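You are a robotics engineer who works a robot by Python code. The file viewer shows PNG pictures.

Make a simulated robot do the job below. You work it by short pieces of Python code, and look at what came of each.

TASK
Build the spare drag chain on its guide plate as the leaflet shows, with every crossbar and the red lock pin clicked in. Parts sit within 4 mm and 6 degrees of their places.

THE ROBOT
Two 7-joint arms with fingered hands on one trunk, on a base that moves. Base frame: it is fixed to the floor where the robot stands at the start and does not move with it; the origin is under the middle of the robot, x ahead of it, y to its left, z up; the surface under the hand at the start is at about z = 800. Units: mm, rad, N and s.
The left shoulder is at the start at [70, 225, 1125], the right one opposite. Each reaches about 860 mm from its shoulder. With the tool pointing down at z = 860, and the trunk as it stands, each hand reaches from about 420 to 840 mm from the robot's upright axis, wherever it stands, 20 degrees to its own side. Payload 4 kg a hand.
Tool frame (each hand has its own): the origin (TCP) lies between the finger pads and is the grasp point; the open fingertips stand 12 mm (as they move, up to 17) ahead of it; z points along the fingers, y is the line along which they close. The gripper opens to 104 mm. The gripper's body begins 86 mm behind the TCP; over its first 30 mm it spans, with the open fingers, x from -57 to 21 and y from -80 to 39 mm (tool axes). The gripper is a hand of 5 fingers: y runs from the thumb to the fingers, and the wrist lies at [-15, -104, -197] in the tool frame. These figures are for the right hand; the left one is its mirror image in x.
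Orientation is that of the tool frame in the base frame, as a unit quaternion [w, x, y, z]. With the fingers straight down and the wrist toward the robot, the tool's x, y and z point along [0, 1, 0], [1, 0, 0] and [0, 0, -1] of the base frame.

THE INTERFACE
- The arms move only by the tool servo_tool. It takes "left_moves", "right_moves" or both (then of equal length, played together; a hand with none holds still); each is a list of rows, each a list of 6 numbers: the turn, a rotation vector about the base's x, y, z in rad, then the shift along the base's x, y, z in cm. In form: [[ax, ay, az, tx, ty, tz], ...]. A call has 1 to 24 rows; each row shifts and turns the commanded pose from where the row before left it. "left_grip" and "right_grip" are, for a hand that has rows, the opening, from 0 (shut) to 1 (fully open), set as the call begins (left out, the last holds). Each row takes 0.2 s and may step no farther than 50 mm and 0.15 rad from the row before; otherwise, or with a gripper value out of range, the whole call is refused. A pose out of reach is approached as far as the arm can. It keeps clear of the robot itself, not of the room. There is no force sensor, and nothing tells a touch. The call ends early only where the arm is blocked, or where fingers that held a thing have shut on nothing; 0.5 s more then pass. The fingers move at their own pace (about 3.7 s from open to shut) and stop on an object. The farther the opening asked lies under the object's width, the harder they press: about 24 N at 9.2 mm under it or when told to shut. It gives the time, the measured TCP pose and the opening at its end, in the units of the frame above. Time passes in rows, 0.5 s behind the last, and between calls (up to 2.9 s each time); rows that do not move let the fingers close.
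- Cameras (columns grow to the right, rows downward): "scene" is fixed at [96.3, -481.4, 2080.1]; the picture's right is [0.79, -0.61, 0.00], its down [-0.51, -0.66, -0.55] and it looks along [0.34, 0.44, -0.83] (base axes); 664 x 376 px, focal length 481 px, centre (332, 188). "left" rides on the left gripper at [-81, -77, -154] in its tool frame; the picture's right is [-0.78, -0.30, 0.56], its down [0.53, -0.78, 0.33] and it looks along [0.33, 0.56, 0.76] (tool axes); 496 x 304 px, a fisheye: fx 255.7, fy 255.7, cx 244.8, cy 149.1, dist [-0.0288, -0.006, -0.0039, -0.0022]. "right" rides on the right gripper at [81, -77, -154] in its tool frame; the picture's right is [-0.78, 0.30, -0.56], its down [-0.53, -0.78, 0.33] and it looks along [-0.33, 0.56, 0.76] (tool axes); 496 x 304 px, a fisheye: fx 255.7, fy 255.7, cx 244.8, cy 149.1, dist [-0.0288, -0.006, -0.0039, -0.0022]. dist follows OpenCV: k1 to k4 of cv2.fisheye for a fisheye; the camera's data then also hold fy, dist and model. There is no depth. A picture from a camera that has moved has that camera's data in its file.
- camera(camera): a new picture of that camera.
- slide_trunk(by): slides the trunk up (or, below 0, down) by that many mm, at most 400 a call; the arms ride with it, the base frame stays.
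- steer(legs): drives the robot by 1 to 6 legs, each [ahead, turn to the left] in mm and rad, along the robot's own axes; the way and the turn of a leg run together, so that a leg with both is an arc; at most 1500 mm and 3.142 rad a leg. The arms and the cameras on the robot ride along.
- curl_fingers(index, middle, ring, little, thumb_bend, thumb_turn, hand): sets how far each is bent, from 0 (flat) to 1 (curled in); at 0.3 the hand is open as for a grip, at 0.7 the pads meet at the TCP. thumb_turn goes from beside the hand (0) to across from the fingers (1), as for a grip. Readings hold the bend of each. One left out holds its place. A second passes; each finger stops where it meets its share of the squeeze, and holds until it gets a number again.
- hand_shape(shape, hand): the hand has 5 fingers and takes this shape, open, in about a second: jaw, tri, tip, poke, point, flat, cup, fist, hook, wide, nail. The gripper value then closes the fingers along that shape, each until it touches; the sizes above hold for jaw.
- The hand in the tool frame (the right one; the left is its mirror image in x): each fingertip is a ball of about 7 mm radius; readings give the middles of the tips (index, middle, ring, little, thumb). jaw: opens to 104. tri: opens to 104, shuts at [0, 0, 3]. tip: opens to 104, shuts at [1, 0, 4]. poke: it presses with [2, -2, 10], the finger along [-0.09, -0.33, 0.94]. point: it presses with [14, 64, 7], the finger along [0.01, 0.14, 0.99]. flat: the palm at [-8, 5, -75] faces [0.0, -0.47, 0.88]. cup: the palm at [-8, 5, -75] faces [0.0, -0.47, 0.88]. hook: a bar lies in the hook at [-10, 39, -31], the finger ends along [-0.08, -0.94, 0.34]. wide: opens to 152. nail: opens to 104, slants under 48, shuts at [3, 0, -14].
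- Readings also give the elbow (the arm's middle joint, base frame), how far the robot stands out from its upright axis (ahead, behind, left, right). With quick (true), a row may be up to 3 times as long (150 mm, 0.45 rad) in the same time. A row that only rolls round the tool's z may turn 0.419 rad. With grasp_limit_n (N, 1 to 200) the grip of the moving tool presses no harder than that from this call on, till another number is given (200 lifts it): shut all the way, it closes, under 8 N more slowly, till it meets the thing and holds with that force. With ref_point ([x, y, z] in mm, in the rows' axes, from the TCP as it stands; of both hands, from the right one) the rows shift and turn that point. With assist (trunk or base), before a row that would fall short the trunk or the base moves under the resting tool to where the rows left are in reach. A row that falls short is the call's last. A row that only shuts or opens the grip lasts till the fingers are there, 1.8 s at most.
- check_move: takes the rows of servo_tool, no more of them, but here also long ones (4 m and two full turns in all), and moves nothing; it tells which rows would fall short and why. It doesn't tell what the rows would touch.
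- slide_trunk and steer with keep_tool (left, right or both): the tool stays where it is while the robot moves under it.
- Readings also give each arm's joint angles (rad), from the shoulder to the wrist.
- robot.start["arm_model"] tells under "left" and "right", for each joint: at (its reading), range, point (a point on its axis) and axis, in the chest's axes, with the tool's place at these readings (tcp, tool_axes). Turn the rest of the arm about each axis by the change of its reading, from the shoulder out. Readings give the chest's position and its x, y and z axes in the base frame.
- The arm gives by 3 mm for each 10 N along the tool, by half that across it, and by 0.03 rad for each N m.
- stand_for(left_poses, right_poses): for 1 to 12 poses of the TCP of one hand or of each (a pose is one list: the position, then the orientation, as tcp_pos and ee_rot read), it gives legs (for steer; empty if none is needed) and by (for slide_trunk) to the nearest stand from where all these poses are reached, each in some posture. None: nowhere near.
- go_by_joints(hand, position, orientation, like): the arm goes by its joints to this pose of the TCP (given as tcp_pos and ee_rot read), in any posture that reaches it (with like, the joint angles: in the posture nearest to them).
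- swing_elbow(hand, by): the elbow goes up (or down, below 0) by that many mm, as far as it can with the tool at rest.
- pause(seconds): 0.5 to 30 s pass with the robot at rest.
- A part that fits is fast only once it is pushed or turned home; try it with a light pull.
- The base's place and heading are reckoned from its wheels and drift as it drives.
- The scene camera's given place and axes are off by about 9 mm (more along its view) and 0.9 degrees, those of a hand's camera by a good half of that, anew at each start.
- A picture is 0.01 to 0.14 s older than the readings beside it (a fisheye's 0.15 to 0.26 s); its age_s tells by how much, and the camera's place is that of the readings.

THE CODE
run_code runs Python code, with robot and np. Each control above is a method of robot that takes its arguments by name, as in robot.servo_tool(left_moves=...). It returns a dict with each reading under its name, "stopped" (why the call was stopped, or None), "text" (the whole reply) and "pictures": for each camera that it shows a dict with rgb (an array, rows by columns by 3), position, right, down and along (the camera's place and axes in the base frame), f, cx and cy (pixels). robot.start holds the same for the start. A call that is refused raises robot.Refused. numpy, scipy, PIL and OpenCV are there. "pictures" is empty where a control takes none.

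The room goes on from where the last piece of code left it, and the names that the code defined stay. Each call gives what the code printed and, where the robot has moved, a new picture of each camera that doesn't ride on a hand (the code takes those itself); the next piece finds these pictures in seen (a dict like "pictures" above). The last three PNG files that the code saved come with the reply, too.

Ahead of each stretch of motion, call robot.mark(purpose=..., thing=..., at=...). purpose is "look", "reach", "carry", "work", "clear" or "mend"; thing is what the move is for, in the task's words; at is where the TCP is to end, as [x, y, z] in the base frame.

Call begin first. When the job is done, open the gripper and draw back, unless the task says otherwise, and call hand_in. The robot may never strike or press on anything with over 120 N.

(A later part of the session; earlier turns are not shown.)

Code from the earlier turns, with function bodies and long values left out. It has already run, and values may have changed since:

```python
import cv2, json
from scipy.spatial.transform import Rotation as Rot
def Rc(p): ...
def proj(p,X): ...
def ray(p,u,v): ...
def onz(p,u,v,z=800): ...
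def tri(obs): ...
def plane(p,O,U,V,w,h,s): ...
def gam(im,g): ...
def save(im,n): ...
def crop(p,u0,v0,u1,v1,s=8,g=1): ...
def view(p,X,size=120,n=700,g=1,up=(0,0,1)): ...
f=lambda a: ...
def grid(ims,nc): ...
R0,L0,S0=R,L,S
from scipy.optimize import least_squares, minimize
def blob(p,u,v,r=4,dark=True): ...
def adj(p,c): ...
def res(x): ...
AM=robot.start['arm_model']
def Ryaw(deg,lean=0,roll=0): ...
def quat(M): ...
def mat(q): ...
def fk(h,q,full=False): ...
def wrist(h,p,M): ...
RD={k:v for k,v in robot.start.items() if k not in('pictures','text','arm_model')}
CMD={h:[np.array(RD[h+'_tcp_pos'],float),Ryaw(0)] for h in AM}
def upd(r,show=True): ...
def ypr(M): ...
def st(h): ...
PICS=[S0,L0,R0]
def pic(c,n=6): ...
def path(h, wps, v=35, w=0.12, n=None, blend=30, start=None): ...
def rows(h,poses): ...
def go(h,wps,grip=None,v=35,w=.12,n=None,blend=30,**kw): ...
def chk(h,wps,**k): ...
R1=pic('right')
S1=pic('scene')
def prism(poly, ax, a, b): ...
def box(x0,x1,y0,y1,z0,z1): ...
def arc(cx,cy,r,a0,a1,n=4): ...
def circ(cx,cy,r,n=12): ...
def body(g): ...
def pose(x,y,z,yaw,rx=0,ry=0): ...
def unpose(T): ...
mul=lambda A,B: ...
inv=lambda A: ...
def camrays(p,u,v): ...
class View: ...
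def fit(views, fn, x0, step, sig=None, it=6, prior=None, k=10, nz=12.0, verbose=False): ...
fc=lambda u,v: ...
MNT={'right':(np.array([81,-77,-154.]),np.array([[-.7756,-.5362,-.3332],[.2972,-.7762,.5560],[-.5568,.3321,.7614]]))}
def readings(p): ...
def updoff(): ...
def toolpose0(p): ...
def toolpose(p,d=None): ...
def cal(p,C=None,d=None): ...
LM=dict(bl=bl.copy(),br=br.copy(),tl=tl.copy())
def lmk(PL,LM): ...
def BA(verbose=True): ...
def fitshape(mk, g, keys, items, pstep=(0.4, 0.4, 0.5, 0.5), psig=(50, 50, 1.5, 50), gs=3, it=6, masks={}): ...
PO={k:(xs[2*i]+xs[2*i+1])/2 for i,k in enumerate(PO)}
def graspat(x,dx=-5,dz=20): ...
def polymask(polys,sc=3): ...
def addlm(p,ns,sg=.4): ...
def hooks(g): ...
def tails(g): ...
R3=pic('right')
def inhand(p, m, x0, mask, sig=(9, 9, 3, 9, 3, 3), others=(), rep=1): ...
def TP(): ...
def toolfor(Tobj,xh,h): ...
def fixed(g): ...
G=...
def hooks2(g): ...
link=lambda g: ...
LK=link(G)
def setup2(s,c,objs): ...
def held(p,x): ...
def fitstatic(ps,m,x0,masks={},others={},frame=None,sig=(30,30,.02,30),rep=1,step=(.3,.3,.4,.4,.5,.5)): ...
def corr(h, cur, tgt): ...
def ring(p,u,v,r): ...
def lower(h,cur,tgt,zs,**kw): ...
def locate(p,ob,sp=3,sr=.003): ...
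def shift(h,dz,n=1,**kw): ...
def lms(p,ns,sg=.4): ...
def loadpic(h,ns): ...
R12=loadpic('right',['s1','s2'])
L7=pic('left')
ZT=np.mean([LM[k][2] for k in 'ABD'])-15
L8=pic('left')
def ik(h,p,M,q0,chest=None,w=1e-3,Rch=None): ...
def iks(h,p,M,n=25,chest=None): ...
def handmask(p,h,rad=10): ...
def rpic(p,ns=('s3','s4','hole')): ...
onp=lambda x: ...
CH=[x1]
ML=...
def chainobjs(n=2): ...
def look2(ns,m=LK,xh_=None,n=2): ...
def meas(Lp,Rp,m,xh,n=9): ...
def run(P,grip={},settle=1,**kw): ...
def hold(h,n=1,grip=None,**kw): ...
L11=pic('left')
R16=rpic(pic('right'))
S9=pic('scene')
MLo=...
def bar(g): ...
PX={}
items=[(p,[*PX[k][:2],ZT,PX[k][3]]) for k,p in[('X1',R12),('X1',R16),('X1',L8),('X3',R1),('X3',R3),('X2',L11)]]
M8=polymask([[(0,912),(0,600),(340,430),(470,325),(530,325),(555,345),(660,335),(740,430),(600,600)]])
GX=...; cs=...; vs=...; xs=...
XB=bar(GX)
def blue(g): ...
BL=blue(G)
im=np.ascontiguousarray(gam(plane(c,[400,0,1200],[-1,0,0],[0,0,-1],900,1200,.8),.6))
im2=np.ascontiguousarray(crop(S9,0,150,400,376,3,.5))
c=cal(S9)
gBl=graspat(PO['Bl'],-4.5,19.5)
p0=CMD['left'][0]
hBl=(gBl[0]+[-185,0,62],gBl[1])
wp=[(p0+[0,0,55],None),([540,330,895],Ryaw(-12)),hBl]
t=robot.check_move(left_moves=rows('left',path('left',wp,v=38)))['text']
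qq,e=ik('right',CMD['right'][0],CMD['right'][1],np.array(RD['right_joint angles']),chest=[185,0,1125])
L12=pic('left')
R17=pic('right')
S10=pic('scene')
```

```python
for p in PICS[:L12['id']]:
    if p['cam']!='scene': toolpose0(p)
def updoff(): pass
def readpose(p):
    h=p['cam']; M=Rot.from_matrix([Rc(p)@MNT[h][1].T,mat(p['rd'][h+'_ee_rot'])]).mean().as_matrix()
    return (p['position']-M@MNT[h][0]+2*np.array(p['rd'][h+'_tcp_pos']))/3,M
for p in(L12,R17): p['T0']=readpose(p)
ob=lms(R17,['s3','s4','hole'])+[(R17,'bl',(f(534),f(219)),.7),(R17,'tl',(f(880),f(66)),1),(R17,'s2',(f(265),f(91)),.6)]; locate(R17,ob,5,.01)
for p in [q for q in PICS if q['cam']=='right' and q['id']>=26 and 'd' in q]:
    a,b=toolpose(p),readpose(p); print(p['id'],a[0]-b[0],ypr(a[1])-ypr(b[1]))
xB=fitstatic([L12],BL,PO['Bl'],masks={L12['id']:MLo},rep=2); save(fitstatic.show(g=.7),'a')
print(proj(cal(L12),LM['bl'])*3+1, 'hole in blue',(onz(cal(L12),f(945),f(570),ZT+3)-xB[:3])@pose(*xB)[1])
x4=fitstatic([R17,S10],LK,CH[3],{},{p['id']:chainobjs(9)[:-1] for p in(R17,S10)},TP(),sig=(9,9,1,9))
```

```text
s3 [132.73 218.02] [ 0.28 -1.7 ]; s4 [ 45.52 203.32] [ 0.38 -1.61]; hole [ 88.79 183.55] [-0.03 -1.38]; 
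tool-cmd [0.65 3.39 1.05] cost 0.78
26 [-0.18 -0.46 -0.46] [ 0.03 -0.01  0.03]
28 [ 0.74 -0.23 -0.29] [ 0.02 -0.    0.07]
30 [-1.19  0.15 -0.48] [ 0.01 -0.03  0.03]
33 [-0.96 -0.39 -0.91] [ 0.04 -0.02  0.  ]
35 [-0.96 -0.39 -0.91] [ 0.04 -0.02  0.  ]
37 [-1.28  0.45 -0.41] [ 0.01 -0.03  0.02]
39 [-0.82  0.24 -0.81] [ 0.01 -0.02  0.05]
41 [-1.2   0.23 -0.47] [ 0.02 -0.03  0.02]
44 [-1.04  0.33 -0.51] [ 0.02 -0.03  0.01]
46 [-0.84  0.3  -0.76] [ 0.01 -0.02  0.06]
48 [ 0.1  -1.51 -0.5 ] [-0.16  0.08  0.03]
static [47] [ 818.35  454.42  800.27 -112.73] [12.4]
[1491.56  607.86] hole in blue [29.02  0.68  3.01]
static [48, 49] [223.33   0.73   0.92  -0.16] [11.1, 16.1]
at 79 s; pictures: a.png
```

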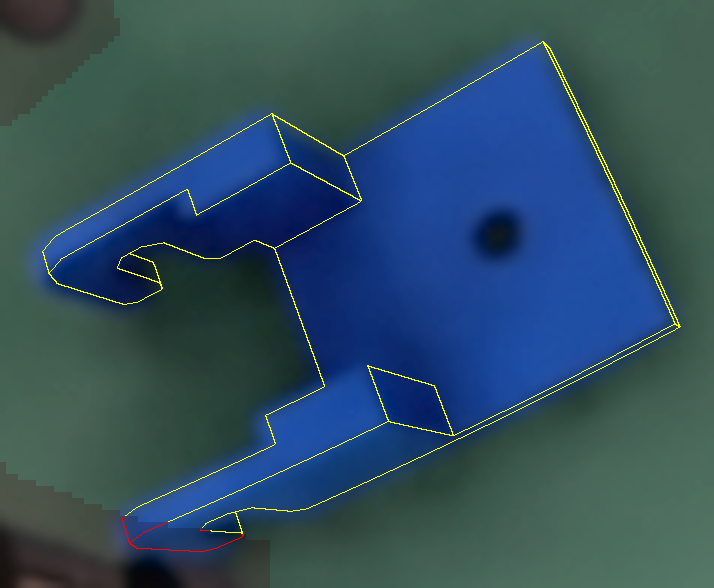

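```python
OFF={'left':np.zeros(3),'right':np.zeros(3)}; WOFF=np.array([.5,-1.2,-.3])
CMD['left']=[toolpose(L12)[0]+WOFF,Ryaw(ypr(toolpose(L12)[1])[0]-.15)]; CMD['right']=[toolpose(R17)[0].copy(),toolpose(R17)[1].copy()]
def toolpose0(p):
    if 'T0' not in p:
        h=p['cam'];a,b,ra,rb=readings(p); k=1 if p.get('load') else .75
        p['T0']=(p['cmd'][h][0]+k*((a+2*b)/3+WOFF),Rot.from_rotvec(k*((ra+rb)/2+[0,0,-.002])).as_matrix()@p['cmd'][h][1])
    return p['T0']
CH[3]=np.array([223.6,.6,1.1,-.1])
g=graspat([*(xB[:3]+WOFF),-112.3],-5.2,19.5); g=(g[0]+g[1]@[0,1.5,0],g[1])
r=go('left',[g],v=20,settle=0); r=hold('left',1,grip=0)
assert 44<RD['left_opening']<53
xh=[4.8,-2,-19,0,0,0]
hov=toolfor(onp([280,.3,39,0]),xh,'left')
robot.mark(purpose='carry',thing='blue end piece of the drag chain',at=(hov[0]-[0,0,38]).round().tolist())
wp=[(g[0]+[0,0,60],None),([575,440,895],Ryaw(-18)),([550,250,900],Ryaw(-12)),(hov[0]+[0,10,16],hov[1]),hov]
t=robot.check_move(left_moves=rows('left',path('left',wp,v=42,n=24,blend=60)))['text']; print(t)
```

```text
>> ["left joints allow a turn about the tool's z of: [0.698, -2.443]"]
left t 80.0 pos [823.4 458.9 821.3] ypr [-22.02  -0.     0.  ] cmd [822.21 457.47 819.47] [-22.3  -0.    0. ] open 75.1 
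  q [ 1.14  1.03 -1.2   1.1   1.66 -0.87 -0.47] elbow [426.1, 500.0, 1055.2] chest [186.0, 0.6, 1124.7] 
  tips [[-8.8, 44.4, 4.2], [8.6, 44.1, 3.6], [25.3, -6.7, -54.8], [35.2, -7.8, -62.2], [0.3, -46.0, 3.5]]
>> ["left joints allow a turn about the tool's z of: [0.698, -2.443]"]
left t 81.9 pos [823.3 459.2 821.1] ypr [-22.02  -0.     0.  ] cmd [822.21 457.47 819.47] [-22.3  -0.    0. ] open 48.7 
  q [ 1.14  1.03 -1.2   1.1   1.66 -0.87 -0.47] elbow [426.1, 500.0, 1055.2] chest [185.9, 0.6, 1124.7] 
  tips [[-9.2, 30.5, 4.1], [9.7, 31.7, 3.8], [25.7, -6.6, -59.3], [35.9, -7.5, -65.9], [0.1, -34.1, 3.0]]
left hand would fall short: row 14, 15, 16, 17, 18, 19, 20, 21, 22, 23 (row 14: joint 4 at its end (1 is at the shoulder); short by 18.0 mm and 0.017 rad; another posture of the arm reaches the last pose; with assist the robot looks for a place from which the rows are in reach)
left fingertips at the last pose, as now bent (base frame): [[547.0, -36.0, 868.0], [543.0, -18.0, 868.0], [503.0, -9.0, 932.0], [501.0, 2.0, 938.0], [481.0, -38.0, 869.0]]
at 82 s; pictures: scene
```

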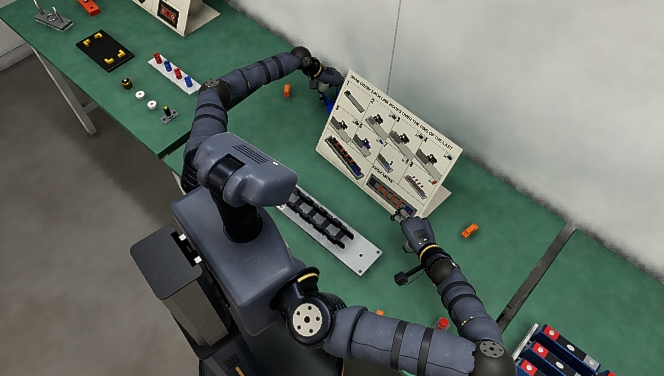

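```python
wp=[(g[0]+[0,0,60],None),([600,445,895],Ryaw(-28)),([575,140,892],Ryaw(-32)),(hov[0]+[5,5,14],Ryaw(5)),hov]
po=path('left',wp,v=42,n=24,blend=60); print(np.linalg.norm(np.array(rows('left',po))[:,3:],axis=1).max())
print(robot.check_move(left_moves=rows('left',po[:-1]+[(hov[0]-[0,0,40],hov[1])]))['text'])
sol=iks('left',hov[0]-[0,0,20],hov[1],n=14)
```

```text
3.765646055069586
left hand would fall short: row 17, 18, 19 (row 17: joint 4 at its end (1 is at the shoulder); short by 10.0 mm and 0.017 rad; another posture of the arm reaches the last pose; with assist the robot looks for a place from which the rows are in reach)
left fingertips at the last pose, as now bent (base frame): [[547.0, -36.0, 827.0], [544.0, -18.0, 828.0], [504.0, -9.0, 892.0], [502.0, 2.0, 898.0], [481.0, -38.0, 829.0]]
[-0.02 -0.32 -0.97  2.24 -0.87 -1.99  0.57] margin 0.02 elbow [261. 107. 816.]
[-0.02 -0.32 -0.97  2.24 -0.87 -1.99  0.57] margin 0.02 elbow [262. 107. 816.]
[-0.02 -0.32 -0.97  2.24  2.27  1.99 -2.57] margin 0.02 elbow [261. 107. 816.]
[ 1.52  0.02 -1.82  2.24 -2.2   1.9  -0.75] margin 0.11 elbow [ 585.  212. 1103.]
[ 1.41  0.04 -1.76  2.24 -2.28  1.99 -0.83] margin 0.02 elbow [ 581.  219. 1069.]
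[ 1.41  0.04 -1.76  2.24 -2.28  1.99 -0.83] margin 0.02 elbow [ 581.  219. 1069.]
[ 1.41  0.04 -1.76  2.24 -2.28  1.99 -0.83] margin 0.02 elbow [ 581.  219. 1069.]
at 82 s; pictures: scene
```

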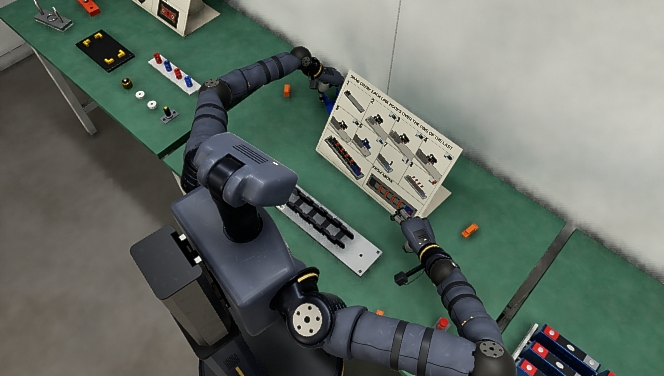

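```python
for like in([1.2,.2,-1.6,1.9,.65,-1.7,2.],[1.5,.1,-1.9,1.9,.8,-1.5,2.2]):
    print(ik('left',hov[0]-[0,0,20],hov[1],np.array(like),chest=[186,0,1275]))
zc=RD['chest position'][2]
r=upd(robot.slide_trunk(by=150,keep_tool='right')); CMD['left'][0]=CMD['left'][0]+[0,0,RD['chest position'][2]-zc]; st('left');st('right')
wp=[([600,445,930],Ryaw(-25)),([560,160,895],Ryaw(-15)),(hov[0]+[3,6,14],hov[1]),hov]
po=path('left',wp,v=40,blend=60); print(len(po))
t=robot.check_move(left_moves=rows('left',po+[(hov[0]-[0,0,40],hov[1])]))['text']; print(t); assert t.startswith('every')
r=run({'left':po},settle=2)
cur=look2(['s3','s4'],BL); print(cur)
save(grid([crop(look2.p[0],160,100,400,280,4,.6),crop(look2.p[1],0,60,200,240,4,.6)],2),'b')
```

```text
(array([ 0.97,  0.13, -1.9 ,  2.  ,  0.32, -1.86,  2.12]), np.float64(2.2293488863120756e-05))
(array([ 1.18,  0.03, -2.08,  2.  ,  0.52, -1.76,  2.35]), np.float64(2.3451374568581694e-05))
left t 84.8 pos [824.  458.5 971.4] ypr [-22.02  -0.     0.  ] cmd [822.21 457.47 970.47] [-22.3  -0.    0. ] open 48.5 
  q [ 1.15  1.03 -1.22  1.1   1.67 -0.87 -0.47] elbow [423.7, 502.0, 1202.0] chest [186.1, 1.9, 1275.7] 
  tips [[-9.2, 30.5, 4.1], [9.7, 31.7, 3.8], [25.1, -5.6, -65.5], [37.3, -5.8, -70.2], [0.1, -34.1, 3.0]]
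right t 84.8 pos [ 621.5 -107.   898.7] ypr [ 72.28 -30.06  -0.13] cmd [ 620.65 -108.61  898.05] [ 72.12 -29.95  -0.07] open 71.6 
  q [ 1.42  0.95 -2.26  1.85 -2.42 -0.36 -2.78] elbow [455.7, -482.9, 1230.4] chest [186.1, 1.9, 1275.7] 
  tips [[9.0, 42.0, 4.0], [-9.2, 42.2, 4.7], [-25.1, -6.6, -55.0], [-35.8, -7.9, -61.3], [-0.3, -44.5, 3.3]]
20
every row is in reach
left fingertips at the last pose, as now bent (base frame): [[547.0, -36.0, 828.0], [544.0, -18.0, 828.0], [506.0, -9.0, 897.0], [504.0, 3.0, 902.0], [482.0, -39.0, 829.0]]
>> ["left joints allow a turn about the tool's z of: [5.061, 0.0]"]
left t 89.2 pos [515.5 -32.3 871.1] ypr [10.14  0.06  0.25] cmd [514.19 -34.18 870.98] [10.26 -0.    0.  ] open 48.5 
  q [ 0.57  0.18 -1.51  2.04 -0.07 -1.97  1.63] elbow [430.8, 265.3, 1002.8] chest [185.0, 1.8, 1274.0] 
  tips [[-9.2, 30.5, 4.1], [9.7, 31.7, 3.8], [24.6, -5.5, -65.4], [37.3, -5.8, -70.2], [0.1, -34.1, 3.0]]
s3 [132.31 215.4 ] [1.06 0.63]; s4 [ 45.42 200.54] [0.96 0.83]; hole [ 88.59 181.08] [0.54 0.68]; 
tool-cmd [-0.23 -0.48 -0.15] cost 0.99
s3 [316.42 142.86] [-1.26 -0.88]; s4 [355.6  216.02] [-1.28 -0.97]; 
tool-cmd [ 0.46 -0.12 -0.53] cost 1.49
inhand 50 [  3.9   -0.65 -22.57  -0.98  -0.35   0.39] sd [0.06 0.07 0.13 0.06 0.07 0.08] [18.8]
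left only [279.25   2.03  34.89  -1.16  -0.46   0.5 ]
static [50, 51] [279.62   0.99  35.68  -0.51  -0.54   0.07] [18.8, 16.1]
[279.49   1.34  35.42  -0.72  -0.51   0.21]
at 89 s; pictures: scene, a.png, b.png
```

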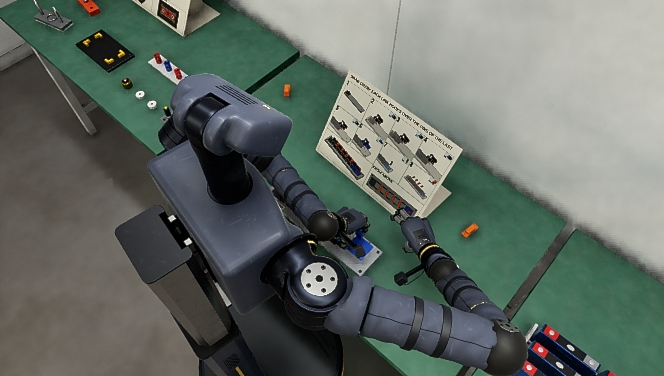

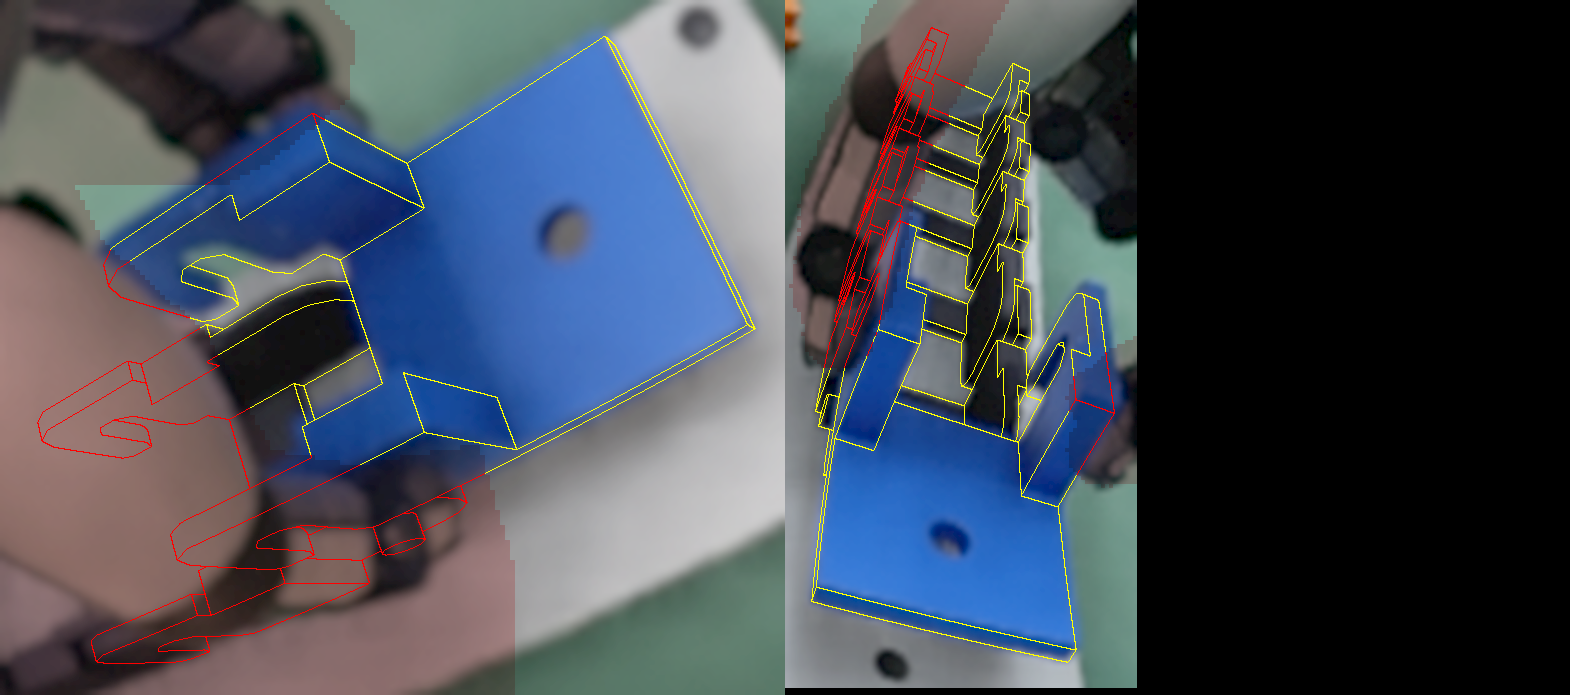

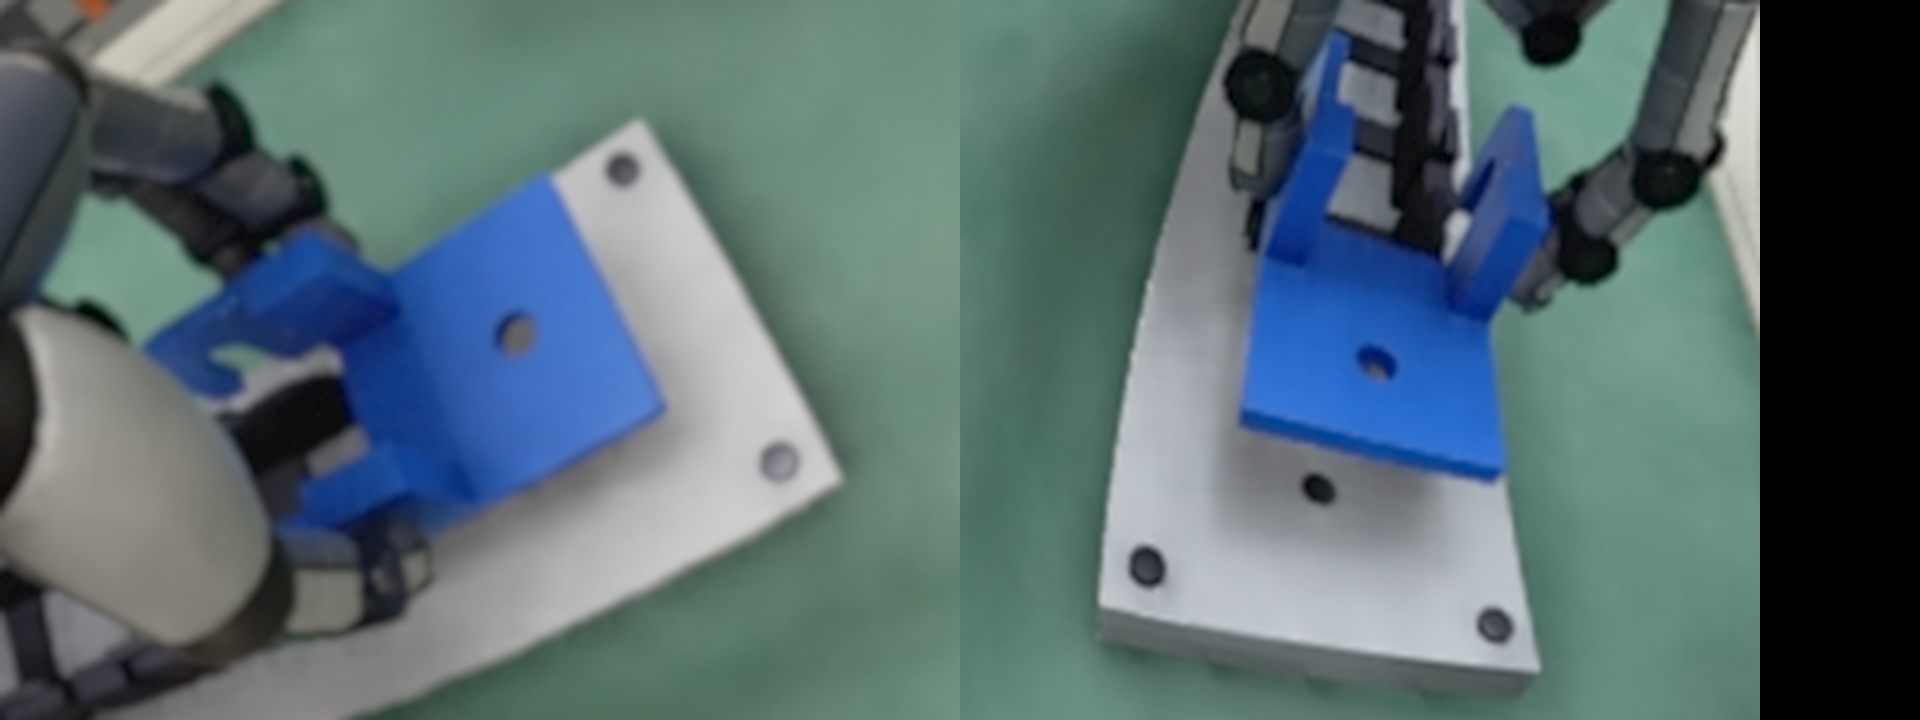

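```python
def res2(s,c,objs,keep=False):
    idm,Ns=s.cast(c,objs); n=Ns[:,:3]; F=np.c_[np.clip(n[:,2],0,1)**2,np.clip(n[:,0],0,1)**2,np.clip(-n[:,0],0,1)**2,np.clip(n[:,1],0,1)**2,np.clip(-n[:,1],0,1)**2]; F[:,1:3]+=(1-F.sum(1))[:,None]*np.c_[n[:,0]>0,n[:,0]<=0]
    ss=s.ss
    if not hasattr(s,'pix'):
        s.pix=(np.arange(s.h*ss)[:,None]//ss*s.w+np.arange(s.w*ss)[None]//ss); s.Y=255*(s.Y/255)**View.g
    k=idm>=0; pk=s.pix[k]; ik=idm[k]; ch=[]
    for oi in range(len(objs)):
        kk=Ns[ik,3]==oi; a,b=pk[kk],ik[kk]
        for j in range(5):
            im=(np.bincount(a,F[b,j],s.h*s.w)/ss**2).reshape(s.h,s.w).astype(np.float32); ch.append(cv2.GaussianBlur(im,(0,0),s.sig)[s.m])
    C=np.stack(ch,1); c0=C[:,:5].sum(1)
    if not hasattr(s,'B0'):
        yy,xx=np.nonzero(s.m); cell=View.ocell; B=[]
        for i in np.arange(0,s.w+cell,cell):
            for j in np.arange(0,s.h+cell,cell):
                b=np.clip(1-abs(xx-i)/cell,0,1)*np.clip(1-abs(yy-j)/cell,0,1)
                if (b*c0).sum()>2: B.append(b)
        s.B0=np.array(B,np.float32).T.reshape(len(xx),-1)*.1
    A=np.c_[C,s.B*(1-C.sum(1))[:,None],s.B0*c0[:,None]].astype(np.float64); Aw=A*s.wt[:,None]; mu=s.Y.mean(0)
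    co=np.linalg.solve(Aw.T@Aw+1e-2*np.eye(A.shape[1]),Aw.T@((s.Y-mu)*s.wt[:,None])); r=A@co+mu-s.Y
    if keep: s.r=r; s.idm=idm
    return (r*s.wt[:,None]).ravel()
View.res=res2; View.g=1.; View.ocell=20
Lp,Rp=look2.p
def blue(g): return hooks2({**g,'H':g['zt']})+[box(-g['c'],g['c'],g['yi'],g['W'],0,g['zt']),box(-g['c'],g['c'],-g['W'],-g['yi'],0,g['zt']),box(-g['c'],g['xl'],-g['wl'],g['wl'],0,g['tl'])]
tl_=lambda u,v:((u+.5)/4-.5+160,(v+.5)/4-.5+100); tr_=lambda u,v:((u-960+.5)/4-.5,(v+.5)/4-.5+60)
for nm,a,b in[('hole',(516,333),(1377,362)),('far corner',(546,173),(1504,466)),('near corner',(661,404),(1242,407)),('far cheek top',(312,229),(1549,216))]:
    X,e=tri([(cal(Lp),*tl_(*a)),(cal(Rp),*tr_(*b))]); print(nm,(X-TP()[0])@TP()[1],np.round(e,1).tolist())
GB={**G,'xl':49,'wl':27.2,'tl':4}; cs=[cal(Lp),cal(Rp)]; ot=[chainobjs(1),chainobjs(3)]
ob=lambda x,i:[(blue({**GB,'xl':x[6],'tl':x[7]}),onp(x[:6]))]+ot[i]
x=np.array([280,0,38,-.3,0,0,49,4.])
for rep in range(2):
    vs=[View(p,ob(x,i),mask=m) for i,(p,m) in enumerate([(Lp,ML),(Rp,handmask(Rp,'left'))])]
    x=fit(vs,lambda x,i:(cs[i],ob(x,i)),x,[.3,.3,.4,.4,.5,.5,.4,.4],sig=[9,9,9,9,1,1,3,1],it=6); print(x,fit.rms)
save(grid([vs[i].show(cs[i],ob(x,i),g=.7) for i in(0,1)],2),'a'); xb=x
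```

```text
hole [310.55   0.56  41.95] [[-0.0, -0.0], [-0.0, 0.0]]
far corner [330.45  26.91  42.11] [[0.0, 0.0], [0.0, -0.0]]
near corner [329.87 -26.73  41.25] [[0.2, 0.3], [0.3, -0.0]]
far cheek top [293.    25.42  75.18] [[-0.3, -0.5], [-0.5, 0.1]]
[280.84   0.39  39.68  -0.39  -0.76  -0.81  49.21   2.34] [7.2, 10.7]
[280.94   0.38  39.75  -0.4   -0.76  -0.77  49.16   2.34] [7.2, 10.4]
at 89 s; pictures: a.png
```

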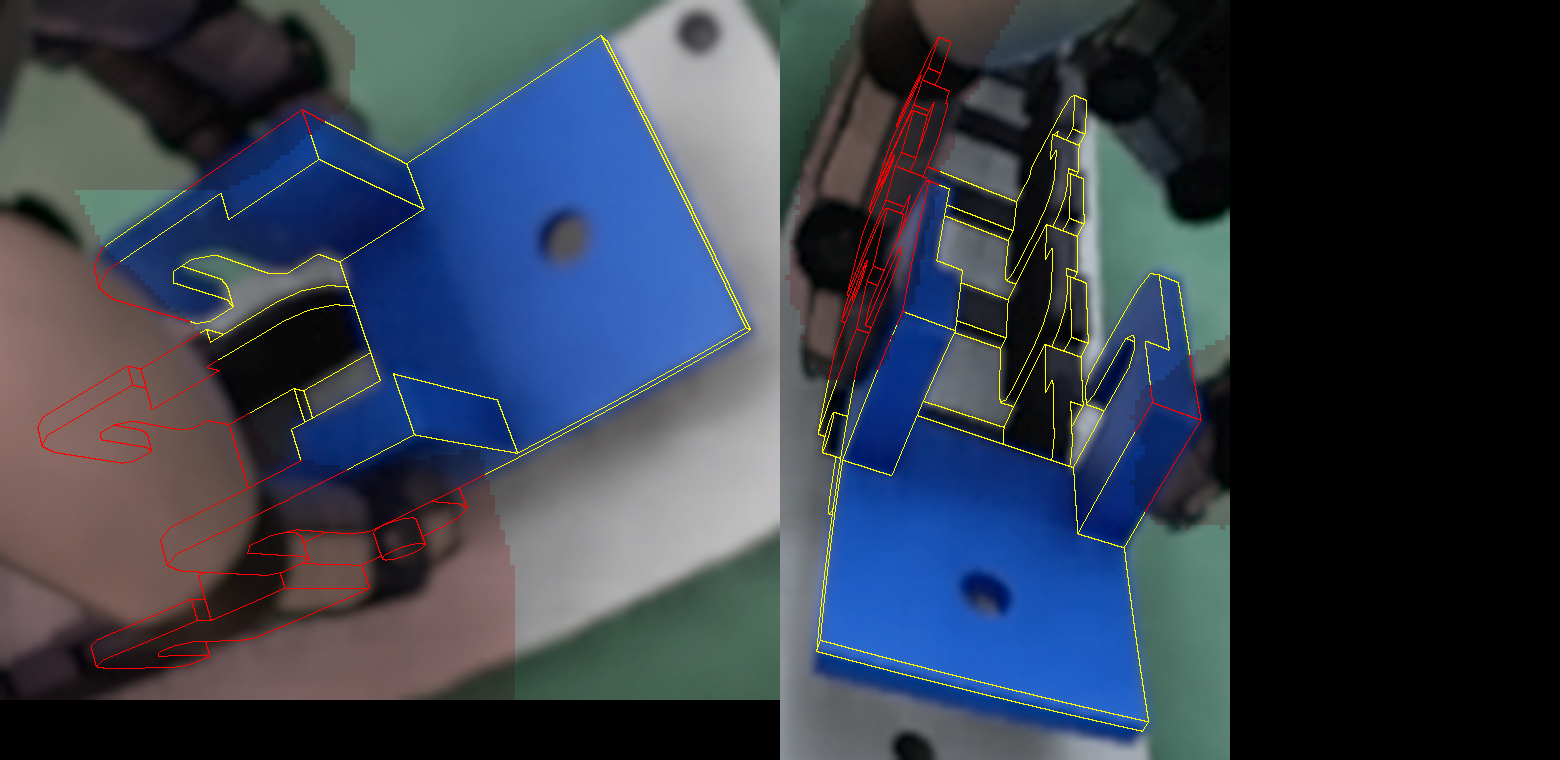

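```python
r=lower('left',[280.6,.5,38.5,-.45],[279.8,.25,0,-.35],[36,32,28,23,17,11,5,1,-.5],settle=2)
Lp=rpic(pic('left'),['s3','s4']);Rp=rpic(pic('right'),['s3','s4'])
def marks(p,pts,u0,v0,u1,v1,z=6,g=.6):
    im=np.ascontiguousarray(crop(p,u0,v0,u1,v1,z,g)); c=cal(p)
    for X in pts:
        uv=(proj(c,np.atleast_2d(X)@TP()[1].T+TP()[0])-[u0-.5,v0-.5])*z-.5
        if len(uv)==1: cv2.drawMarker(im,tuple(map(int,uv[0].round())),(255,255,0),cv2.MARKER_CROSS,9)
        else: cv2.polylines(im,[uv.round().astype(np.int32)],True,(255,255,0))
    return im
cir=lambda x,y,z,r:[(x+r*np.cos(a),y+r*np.sin(a),z) for a in np.linspace(0,6.283,25)]
pts=[cir(310,0,5.5,4),(330,27,5.5),(330,-27,5.5),(330,27,1),(330,-27,1),(289,27,33),(289,-27,33)]
save(grid([marks(Lp,pts,180,110,380,260,5),marks(Rp,pts,30,90,160,230,7)],2),'a')
```

```text
>> ["left joints allow a turn about the tool's z of: [1.92, -0.524]"]
left t 91.6 pos [515.4 -32.  835.5] ypr [10.71 -0.    0.  ] cmd [513.8  -33.44 831.98] [10.36 -0.    0.  ] open 47.9 
  q [ 0.53  0.19 -1.54  1.96 -0.11 -1.87  1.66] elbow [421.8, 275.5, 991.9] chest [185.1, 0.7, 1274.7] 
  tips [[-9.2, 30.5, 4.1], [8.6, 30.9, 3.9], [25.3, -4.7, -64.8], [37.3, -5.8, -70.2], [0.6, -34.0, 3.6]]
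s3 [303.1  127.94] [-0.31 -0.76]; s4 [347.49 212.3 ] [-0.31 -1.08]; 
tool-cmd [ 1.18 -0.04  2.03] cost 0.44
s3 [132.61 215.35] [0.79 1.28]; s4 [ 45.77 200.51] [0.67 1.63]; 
tool-cmd [-0.51 -0.19  0.16] cost 1.19
at 92 s; pictures: scene, a.png
```

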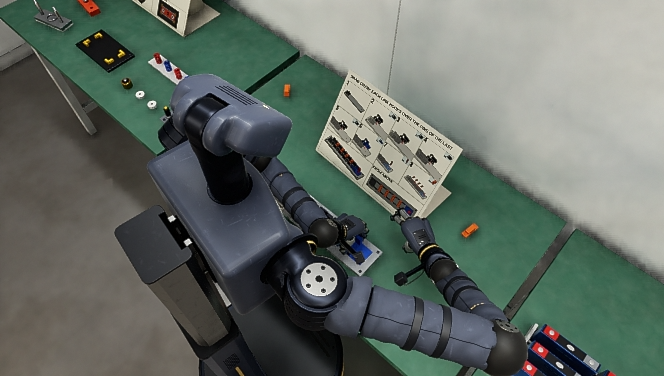

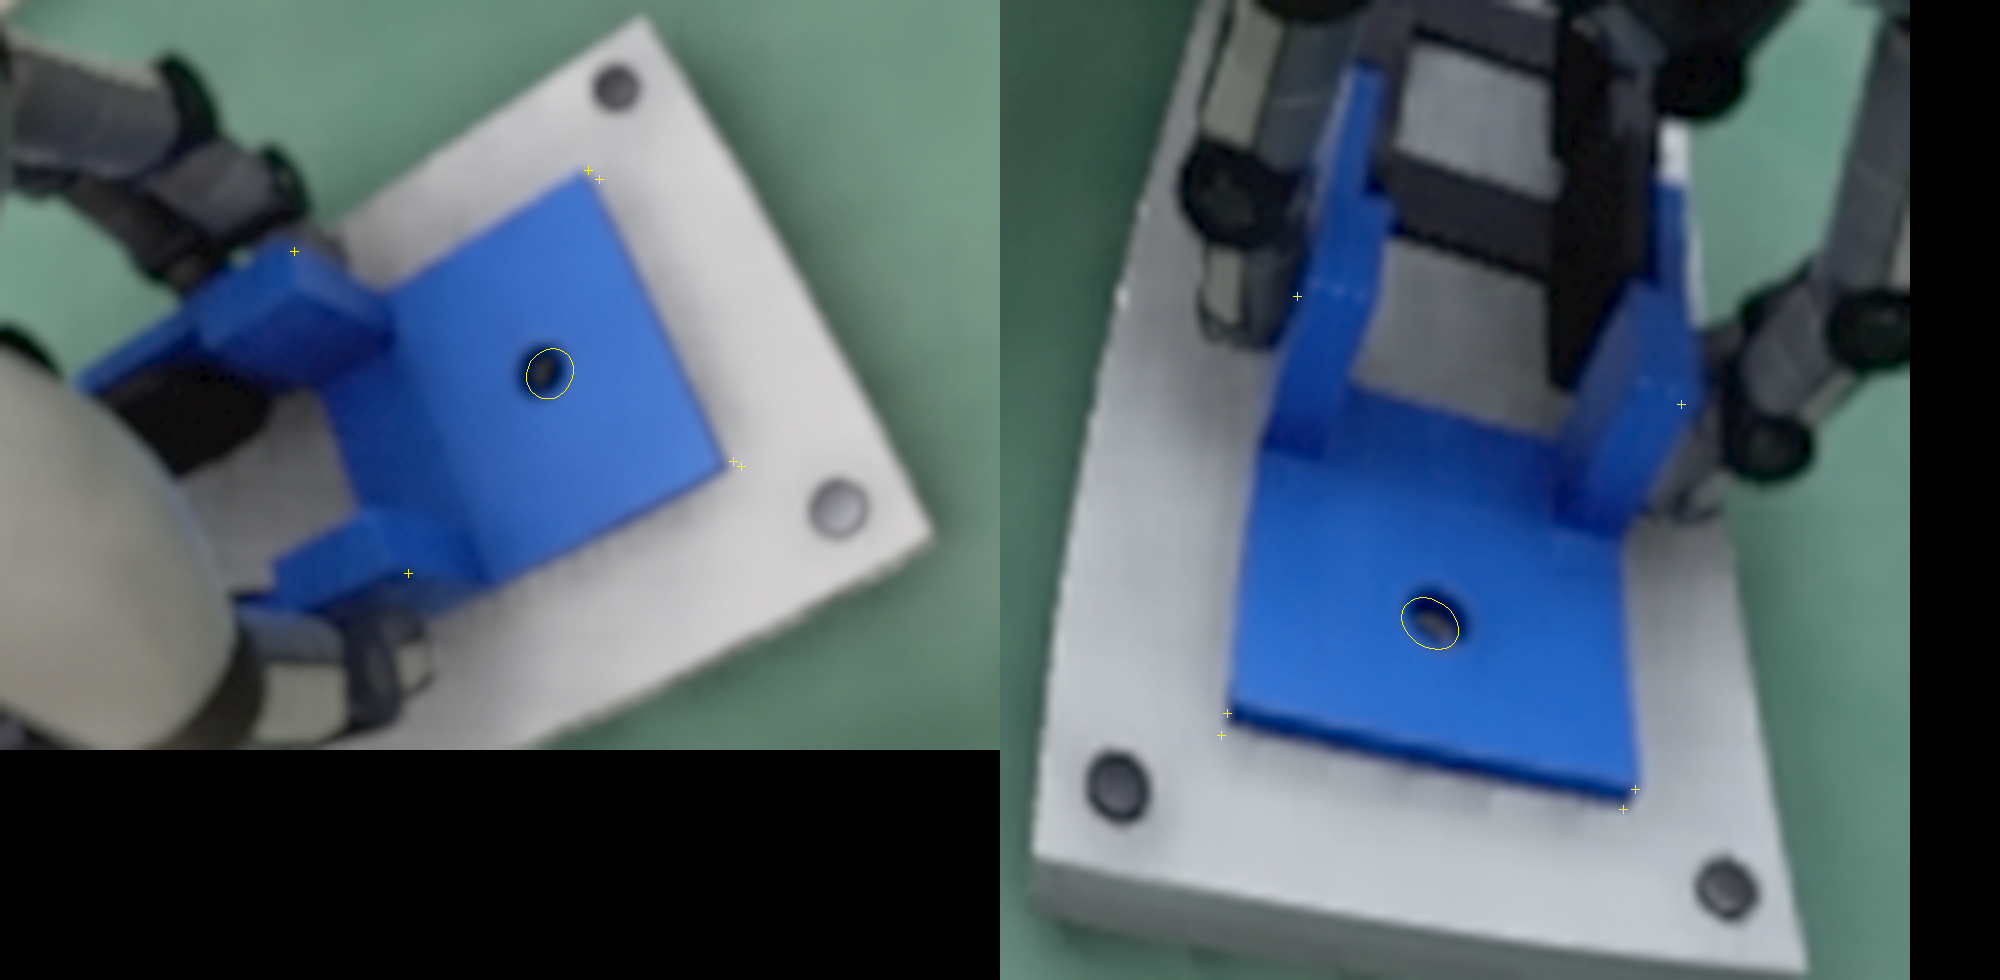

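```python
GB={**G,'xl':49.4,'wl':27.2,'tl':4,'zt':33.5}; BL=blue(GB)
def bluefit(Lp,Rp,x0):
    x=fitstatic([Lp,Rp],BL,x0,{Lp['id']:ML,Rp['id']:handmask(Rp,'left')},{Lp['id']:chainobjs(1),Rp['id']:chainobjs(3)},TP(),sig=(9,9,9,9,3,3),rep=2); save(grid([fitstatic.show(0,g=.7),fitstatic.show(1,g=.7)],2),'a'); return x
bluefit(*look2.p,[280.6,.5,38.3,-.4,0,0])
x=bluefit(Lp,Rp,[279,.5,2,0,0,1])
tl_=lambda u,v:((u+.5)/5-.5+180,(v+.5)/5-.5+110); tr_=lambda u,v:((u-1000+.5)/7-.5+30,(v+.5)/7-.5+90)
for nm,a,b in[('hole',(543,373),(1438,617)),('far corner',(582,170),(1640,782)),('near corner',(725,465),(1230,700))]:
    X,e=tri([(cal(Lp),*tl_(*a)),(cal(Rp),*tr_(*b))]); print(nm,(X-TP()[0])@TP()[1],np.round(e,1).tolist())
```

```text
static [50, 51] [280.37   0.78  37.73  -0.17  -0.18   1.17] [7.2, 10.8]
static [52, 53] [279.01   2.01   0.54  -1.2   -0.13   0.4 ] [9.0, 12.2]
hole [309.01   0.84   5.59] [[-0.2, -0.3], [-0.3, 0.1]]
far corner [329.12  27.55   5.89] [[-0.1, -0.2], [-0.2, 0.1]]
near corner [328.76 -26.96   6.33] [[-0.2, -0.2], [-0.2, 0.0]]
at 92 s; pictures: a.png
```

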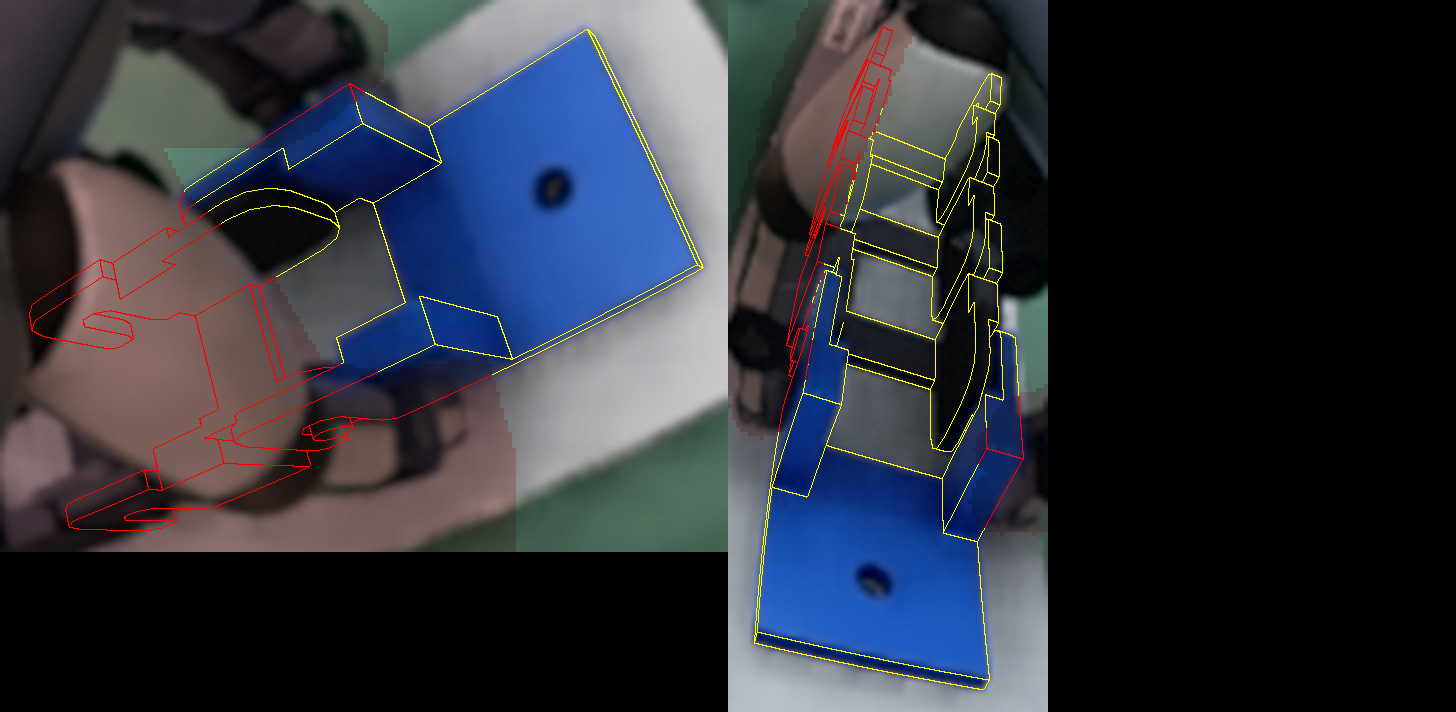

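```python
r=run({'left':[corr('left',[279,1.6,0,-1.1],[280,.35,1.8,-.4])]},settle=2)
Lp=rpic(pic('left'),['s3','s4']);Rp=rpic(pic('right'),['s3','s4'])
x=bluefit(Lp,Rp,[279.8,.7,.6,-.5,0,.3])
save(grid([marks(Lp,pts,250,130,370,240,7),marks(Rp,pts,35,130,150,230,8)],2),'a')
```

```text
>> ["left joints allow a turn about the tool's z of: [1.92, -0.175]"]
left t 92.3 pos [512.4 -32.4 836. ] ypr [11.2  -0.09  0.07] cmd [512.69 -34.65 833.78] [11.06 -0.    0.  ] open 48.0 
  q [ 0.53  0.19 -1.54  1.96 -0.12 -1.88  1.67] elbow [417.7, 268.0, 989.9] chest [185.5, 0.6, 1274.7] 
  tips [[-9.2, 30.5, 4.1], [8.6, 30.9, 3.9], [25.3, -4.7, -64.8], [37.3, -5.8, -70.2], [0.6, -34.0, 3.6]]
s3 [302.8  126.46] [-0.46  0.05]; s4 [346.01 210.45] [-0.42  0.36]; 
tool-cmd [0.58 0.32 0.98] cost 0.21
s3 [132.41 215.31] [0.78 1.16]; s4 [ 45.59 200.45] [0.55 1.43]; 
tool-cmd [-0.25 -0.28  0.14] cost 0.99
static [54, 55] [279.84   0.65   0.58  -0.31   0.22   0.58] [9.2, 12.2]
at 92 s; pictures: scene, a.png
```

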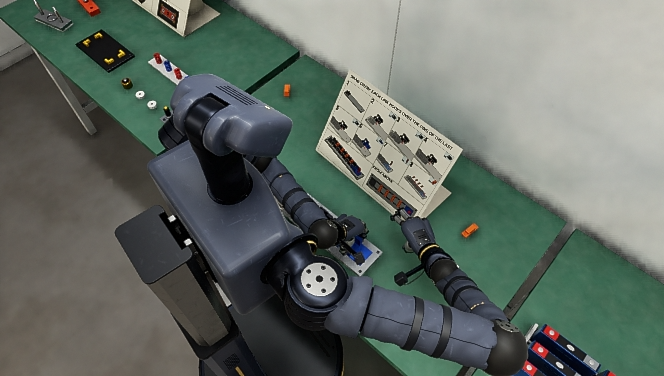

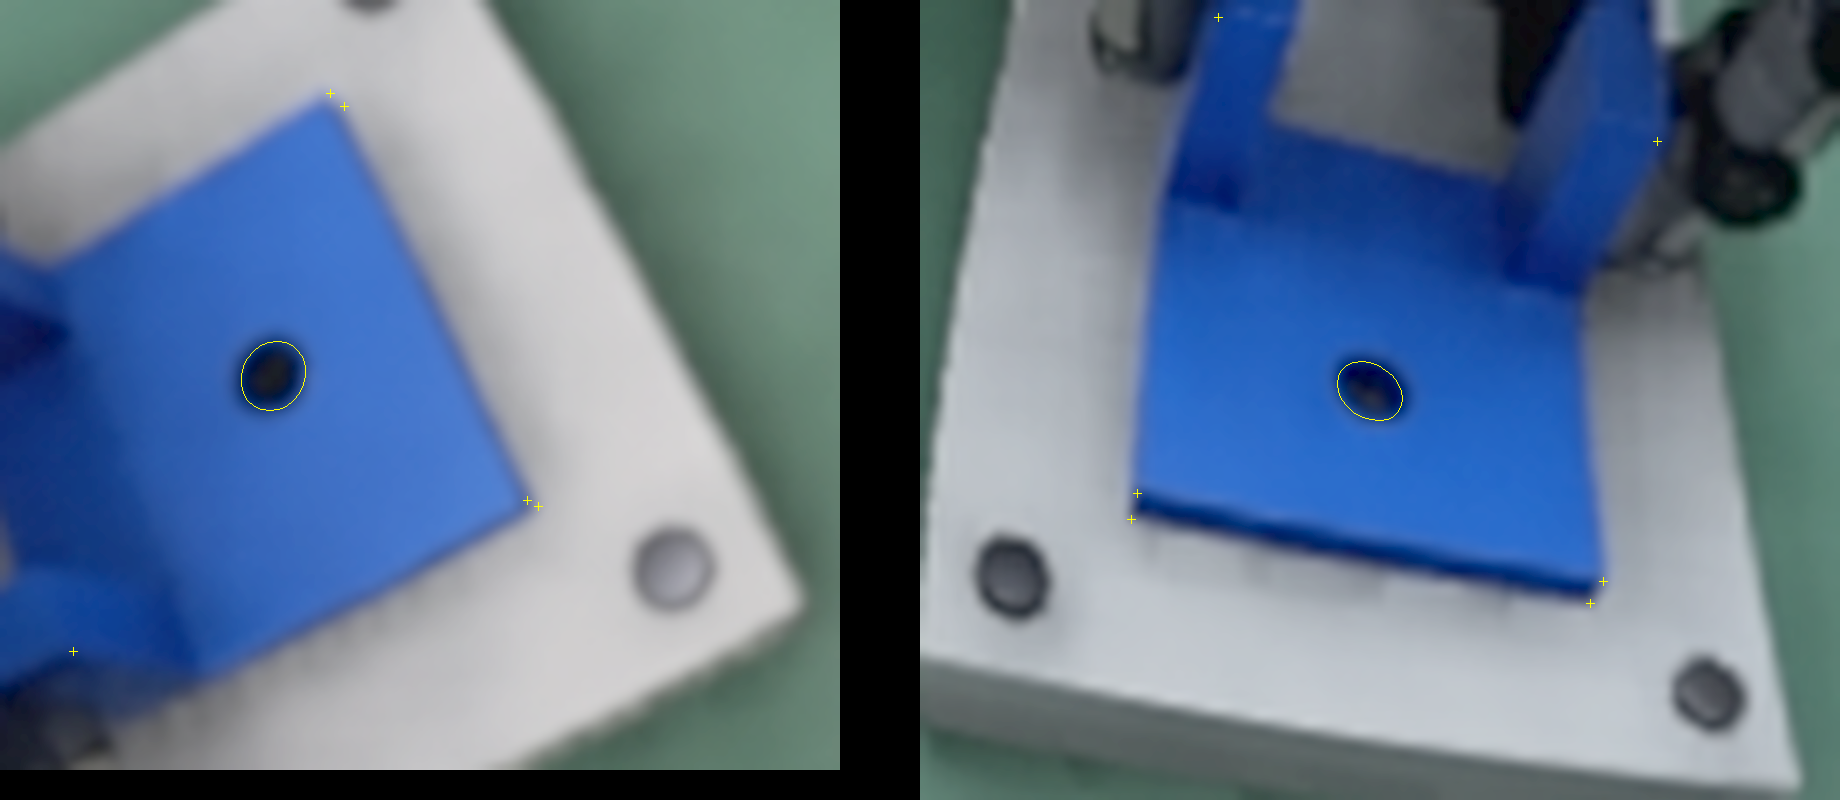

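```python
XBL=x.copy()
def camat(h,p,M):
    T=mul((np.array(p,float),M),MNT[h]); cc=dict(R1); cc['position']=T[0]; cc['right'],cc['down'],cc['along']=T[1].T; return cc
LP=([570,205,900],Ryaw(-55,-30)); cc=camat('left',*LP); print(cc['position'],proj(cc,[TP()[0]+TP()[1]@s for s in([56,0,30],[168,0,60],[224,0,60],[310,0,5],[310,0,80])]).round().tolist())
p0=CMD['left'][0]; PIN=np.array([550,-357.8,866.3])
pl_=path('left',[(p0+[3,0,45],Ryaw(8)),([545,80,895],Ryaw(-25,-12)),LP],n=16)
pr_=path('right',[([580,-290,930],Ryaw(70,-6)),(PIN+[0,0,40],Ryaw(70))],n=16)
t=robot.check_move(left_moves=rows('left',pl_),right_moves=rows('right',pr_))['text']; print(t); assert t.startswith('every')
robot.mark(purpose='clear',thing='blue end piece of the drag chain',at=LP[0])
hold('left',1,grip=.68)
robot.mark(purpose='reach',thing='red lock pin',at=[550,-358,864])
r=run({'left':pl_,'right':pr_},{'right':.45},settle=2)
L13=pic('left');R18=pic('right');S11=pic('scene')
save(crop(L13,0,0,496,304,3,.6),'a');save(crop(R18,0,0,496,304,3,.6),'b')
```

```text
[421.23 276.24 994.87] [[402.0, 210.0], [382.0, 90.0], [377.0, 65.0], [387.0, 71.0], [364.0, 28.0]]
right hand would fall short: row 6, 7, 8, 9, 10, 11, 12, 13, 14, 15, 16 (row 6: joint 3, 5 at its end (1 is at the shoulder); short by 8.0 mm and 0.017 rad; another posture of the arm reaches the last pose; with assist the robot looks for a place from which the rows are in reach)
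left fingertips at the last pose, as now bent (base frame): [[580.0, 178.0, 913.0], [594.0, 187.0, 913.0], [571.0, 250.0, 955.0], [579.0, 260.0, 959.0], [556.0, 230.0, 881.0]]
right fingertips at the last pose, as now bent (base frame): [[556.0, -314.0, 903.0], [573.0, -321.0, 903.0], [572.0, -372.0, 962.0], [582.0, -377.0, 969.0], [535.0, -398.0, 904.0]]
Traceback (most recent call last):
  File "code63", line 9, in <module>
    t=robot.check_move(left_moves=rows('left',pl_),right_moves=rows('right',pr_))['text']; print(t); assert t.startswith('every')
                                                                                                            ~~~~~~~~~~~~^^^^^^^^^
AssertionError
at 92 s; pictures: scene
```

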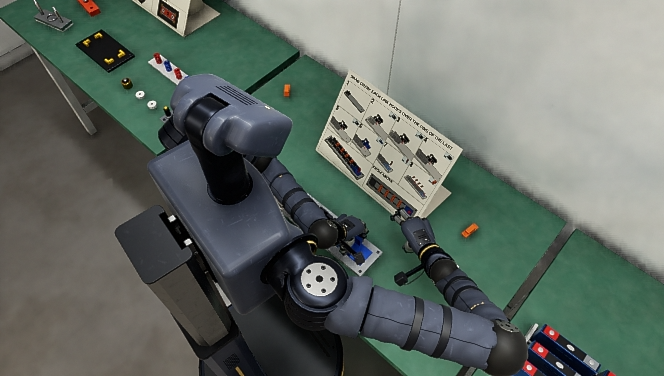

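```python
def ikel(h,p,M,chest,zs):
    rg=np.array(AM[h]['range']); rs=np.random.RandomState(1); ch=np.array(chest,float)
    for ze in zs:
        found=[]
        for i in range(10):
            q0=np.r_[1.2,.9,-1.5,1.8,rs.uniform(rg[4:,0],rg[4:,1])*.95]
            def res(q):
                a,B,pts=fk(h,q,True); return np.r_[(a+ch-p)/200,Rot.from_matrix(B@M.T).as_rotvec(),(pts[3][2]-ze)/200]
            s=least_squares(res,q0,bounds=(rg[:,0],rg[:,1]),max_nfev=25)
            if s.cost<1e-6 and not any(np.abs(s.x-q).max()<.05 for q in found): found.append(s.x)
        print('   ez',ze,*found)
hi=[186,0,1275];lo=[186,0,1125]
for nm,p,yw,ch in[('pin30',[550,-358,864],30,hi),('pin70',[550,-358,864],70,hi),('pinplace70',[518,-69,866],70,hi),('X4',[434,-241,822],124,hi),('P4',[503,16,856],100,hi),('X3',[827,-203,822],91,lo)]:
    print(nm); ikel('right',np.array(p),Ryaw(yw),ch,[-180,-90,0] if ch is hi else [-90,0])
```

```text
pin30
   ez -180 [-0.56  0.9   0.23  2.08  1.09 -0.88 -0.34] [-0.56  0.9   0.23  2.08 -2.06  0.88  2.8 ]
   ez -90 [-0.69  1.26  0.11  2.08  1.08 -0.55 -0.08]
   ez 0 [-0.78  1.63 -0.06  2.08  0.63 -0.23  0.63] [-0.78  1.63 -0.06  2.08 -2.51  0.23 -2.51]
pin70
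   ez -180 [-0.29  0.98  0.08  1.84  1.55 -1.2  -1.18] [-0.29  0.98  0.08  1.84 -1.59  1.2   1.97]
   ez -90 [-0.22  1.32 -0.27  1.84 -1.31  0.85  1.92] [-0.22  1.32 -0.27  1.84  1.83 -0.85 -1.23]
   ez 0
pinplace70
   ez -180 [ 0.64  0.87 -1.33  2.21  0.76 -0.87  0.09]
   ez -90 [ 1.21  0.83 -1.99  2.21  0.59 -0.61  0.55] [ 1.21  0.83 -1.99  2.21 -2.55  0.61 -2.6 ]
   ez 0 [ 1.63  0.58 -2.5   2.21  0.08 -0.46  1.35]
X4
   ez -180 [-0.04  1.03 -0.56  2.04  1.46 -1.35 -1.61] [-0.04  1.03 -0.56  2.04 -1.68  1.35  1.53]
   ez -90 [ 0.8   1.23 -1.6   2.04 -1.44  0.92  1.53] [ 0.8   1.23 -1.61  2.04  1.7  -0.92 -1.61]
   ez 0
P4
   ez -180 [ 0.9   0.57 -1.57  1.98  1.14 -0.87 -0.4 ] [ 0.9   0.57 -1.57  1.98 -2.    0.87  2.74]
   ez -90 [ 1.29  0.49 -2.03  1.98 -1.95  0.52  2.97] [ 1.29  0.49 -2.03  1.98  1.19 -0.52 -0.17]
   ez 0 [ 1.62  0.26 -2.42  1.98  0.8  -0.17  0.48] [ 1.62  0.26 -2.42  1.98 -2.34  0.17 -2.66]
X3
   ez -90 [ 1.24  0.51 -1.16  0.82 -1.31  1.4   1.75] [ 1.24  0.5  -1.16  0.82  1.83 -1.4  -1.39]
   ez 0 [ 1.61  0.48 -2.15  0.82 -0.44  1.14  1.52] [ 1.61  0.48 -2.15  0.82  2.7  -1.14 -1.62]
at 92 s; pictures: none, as the robot has not moved
```

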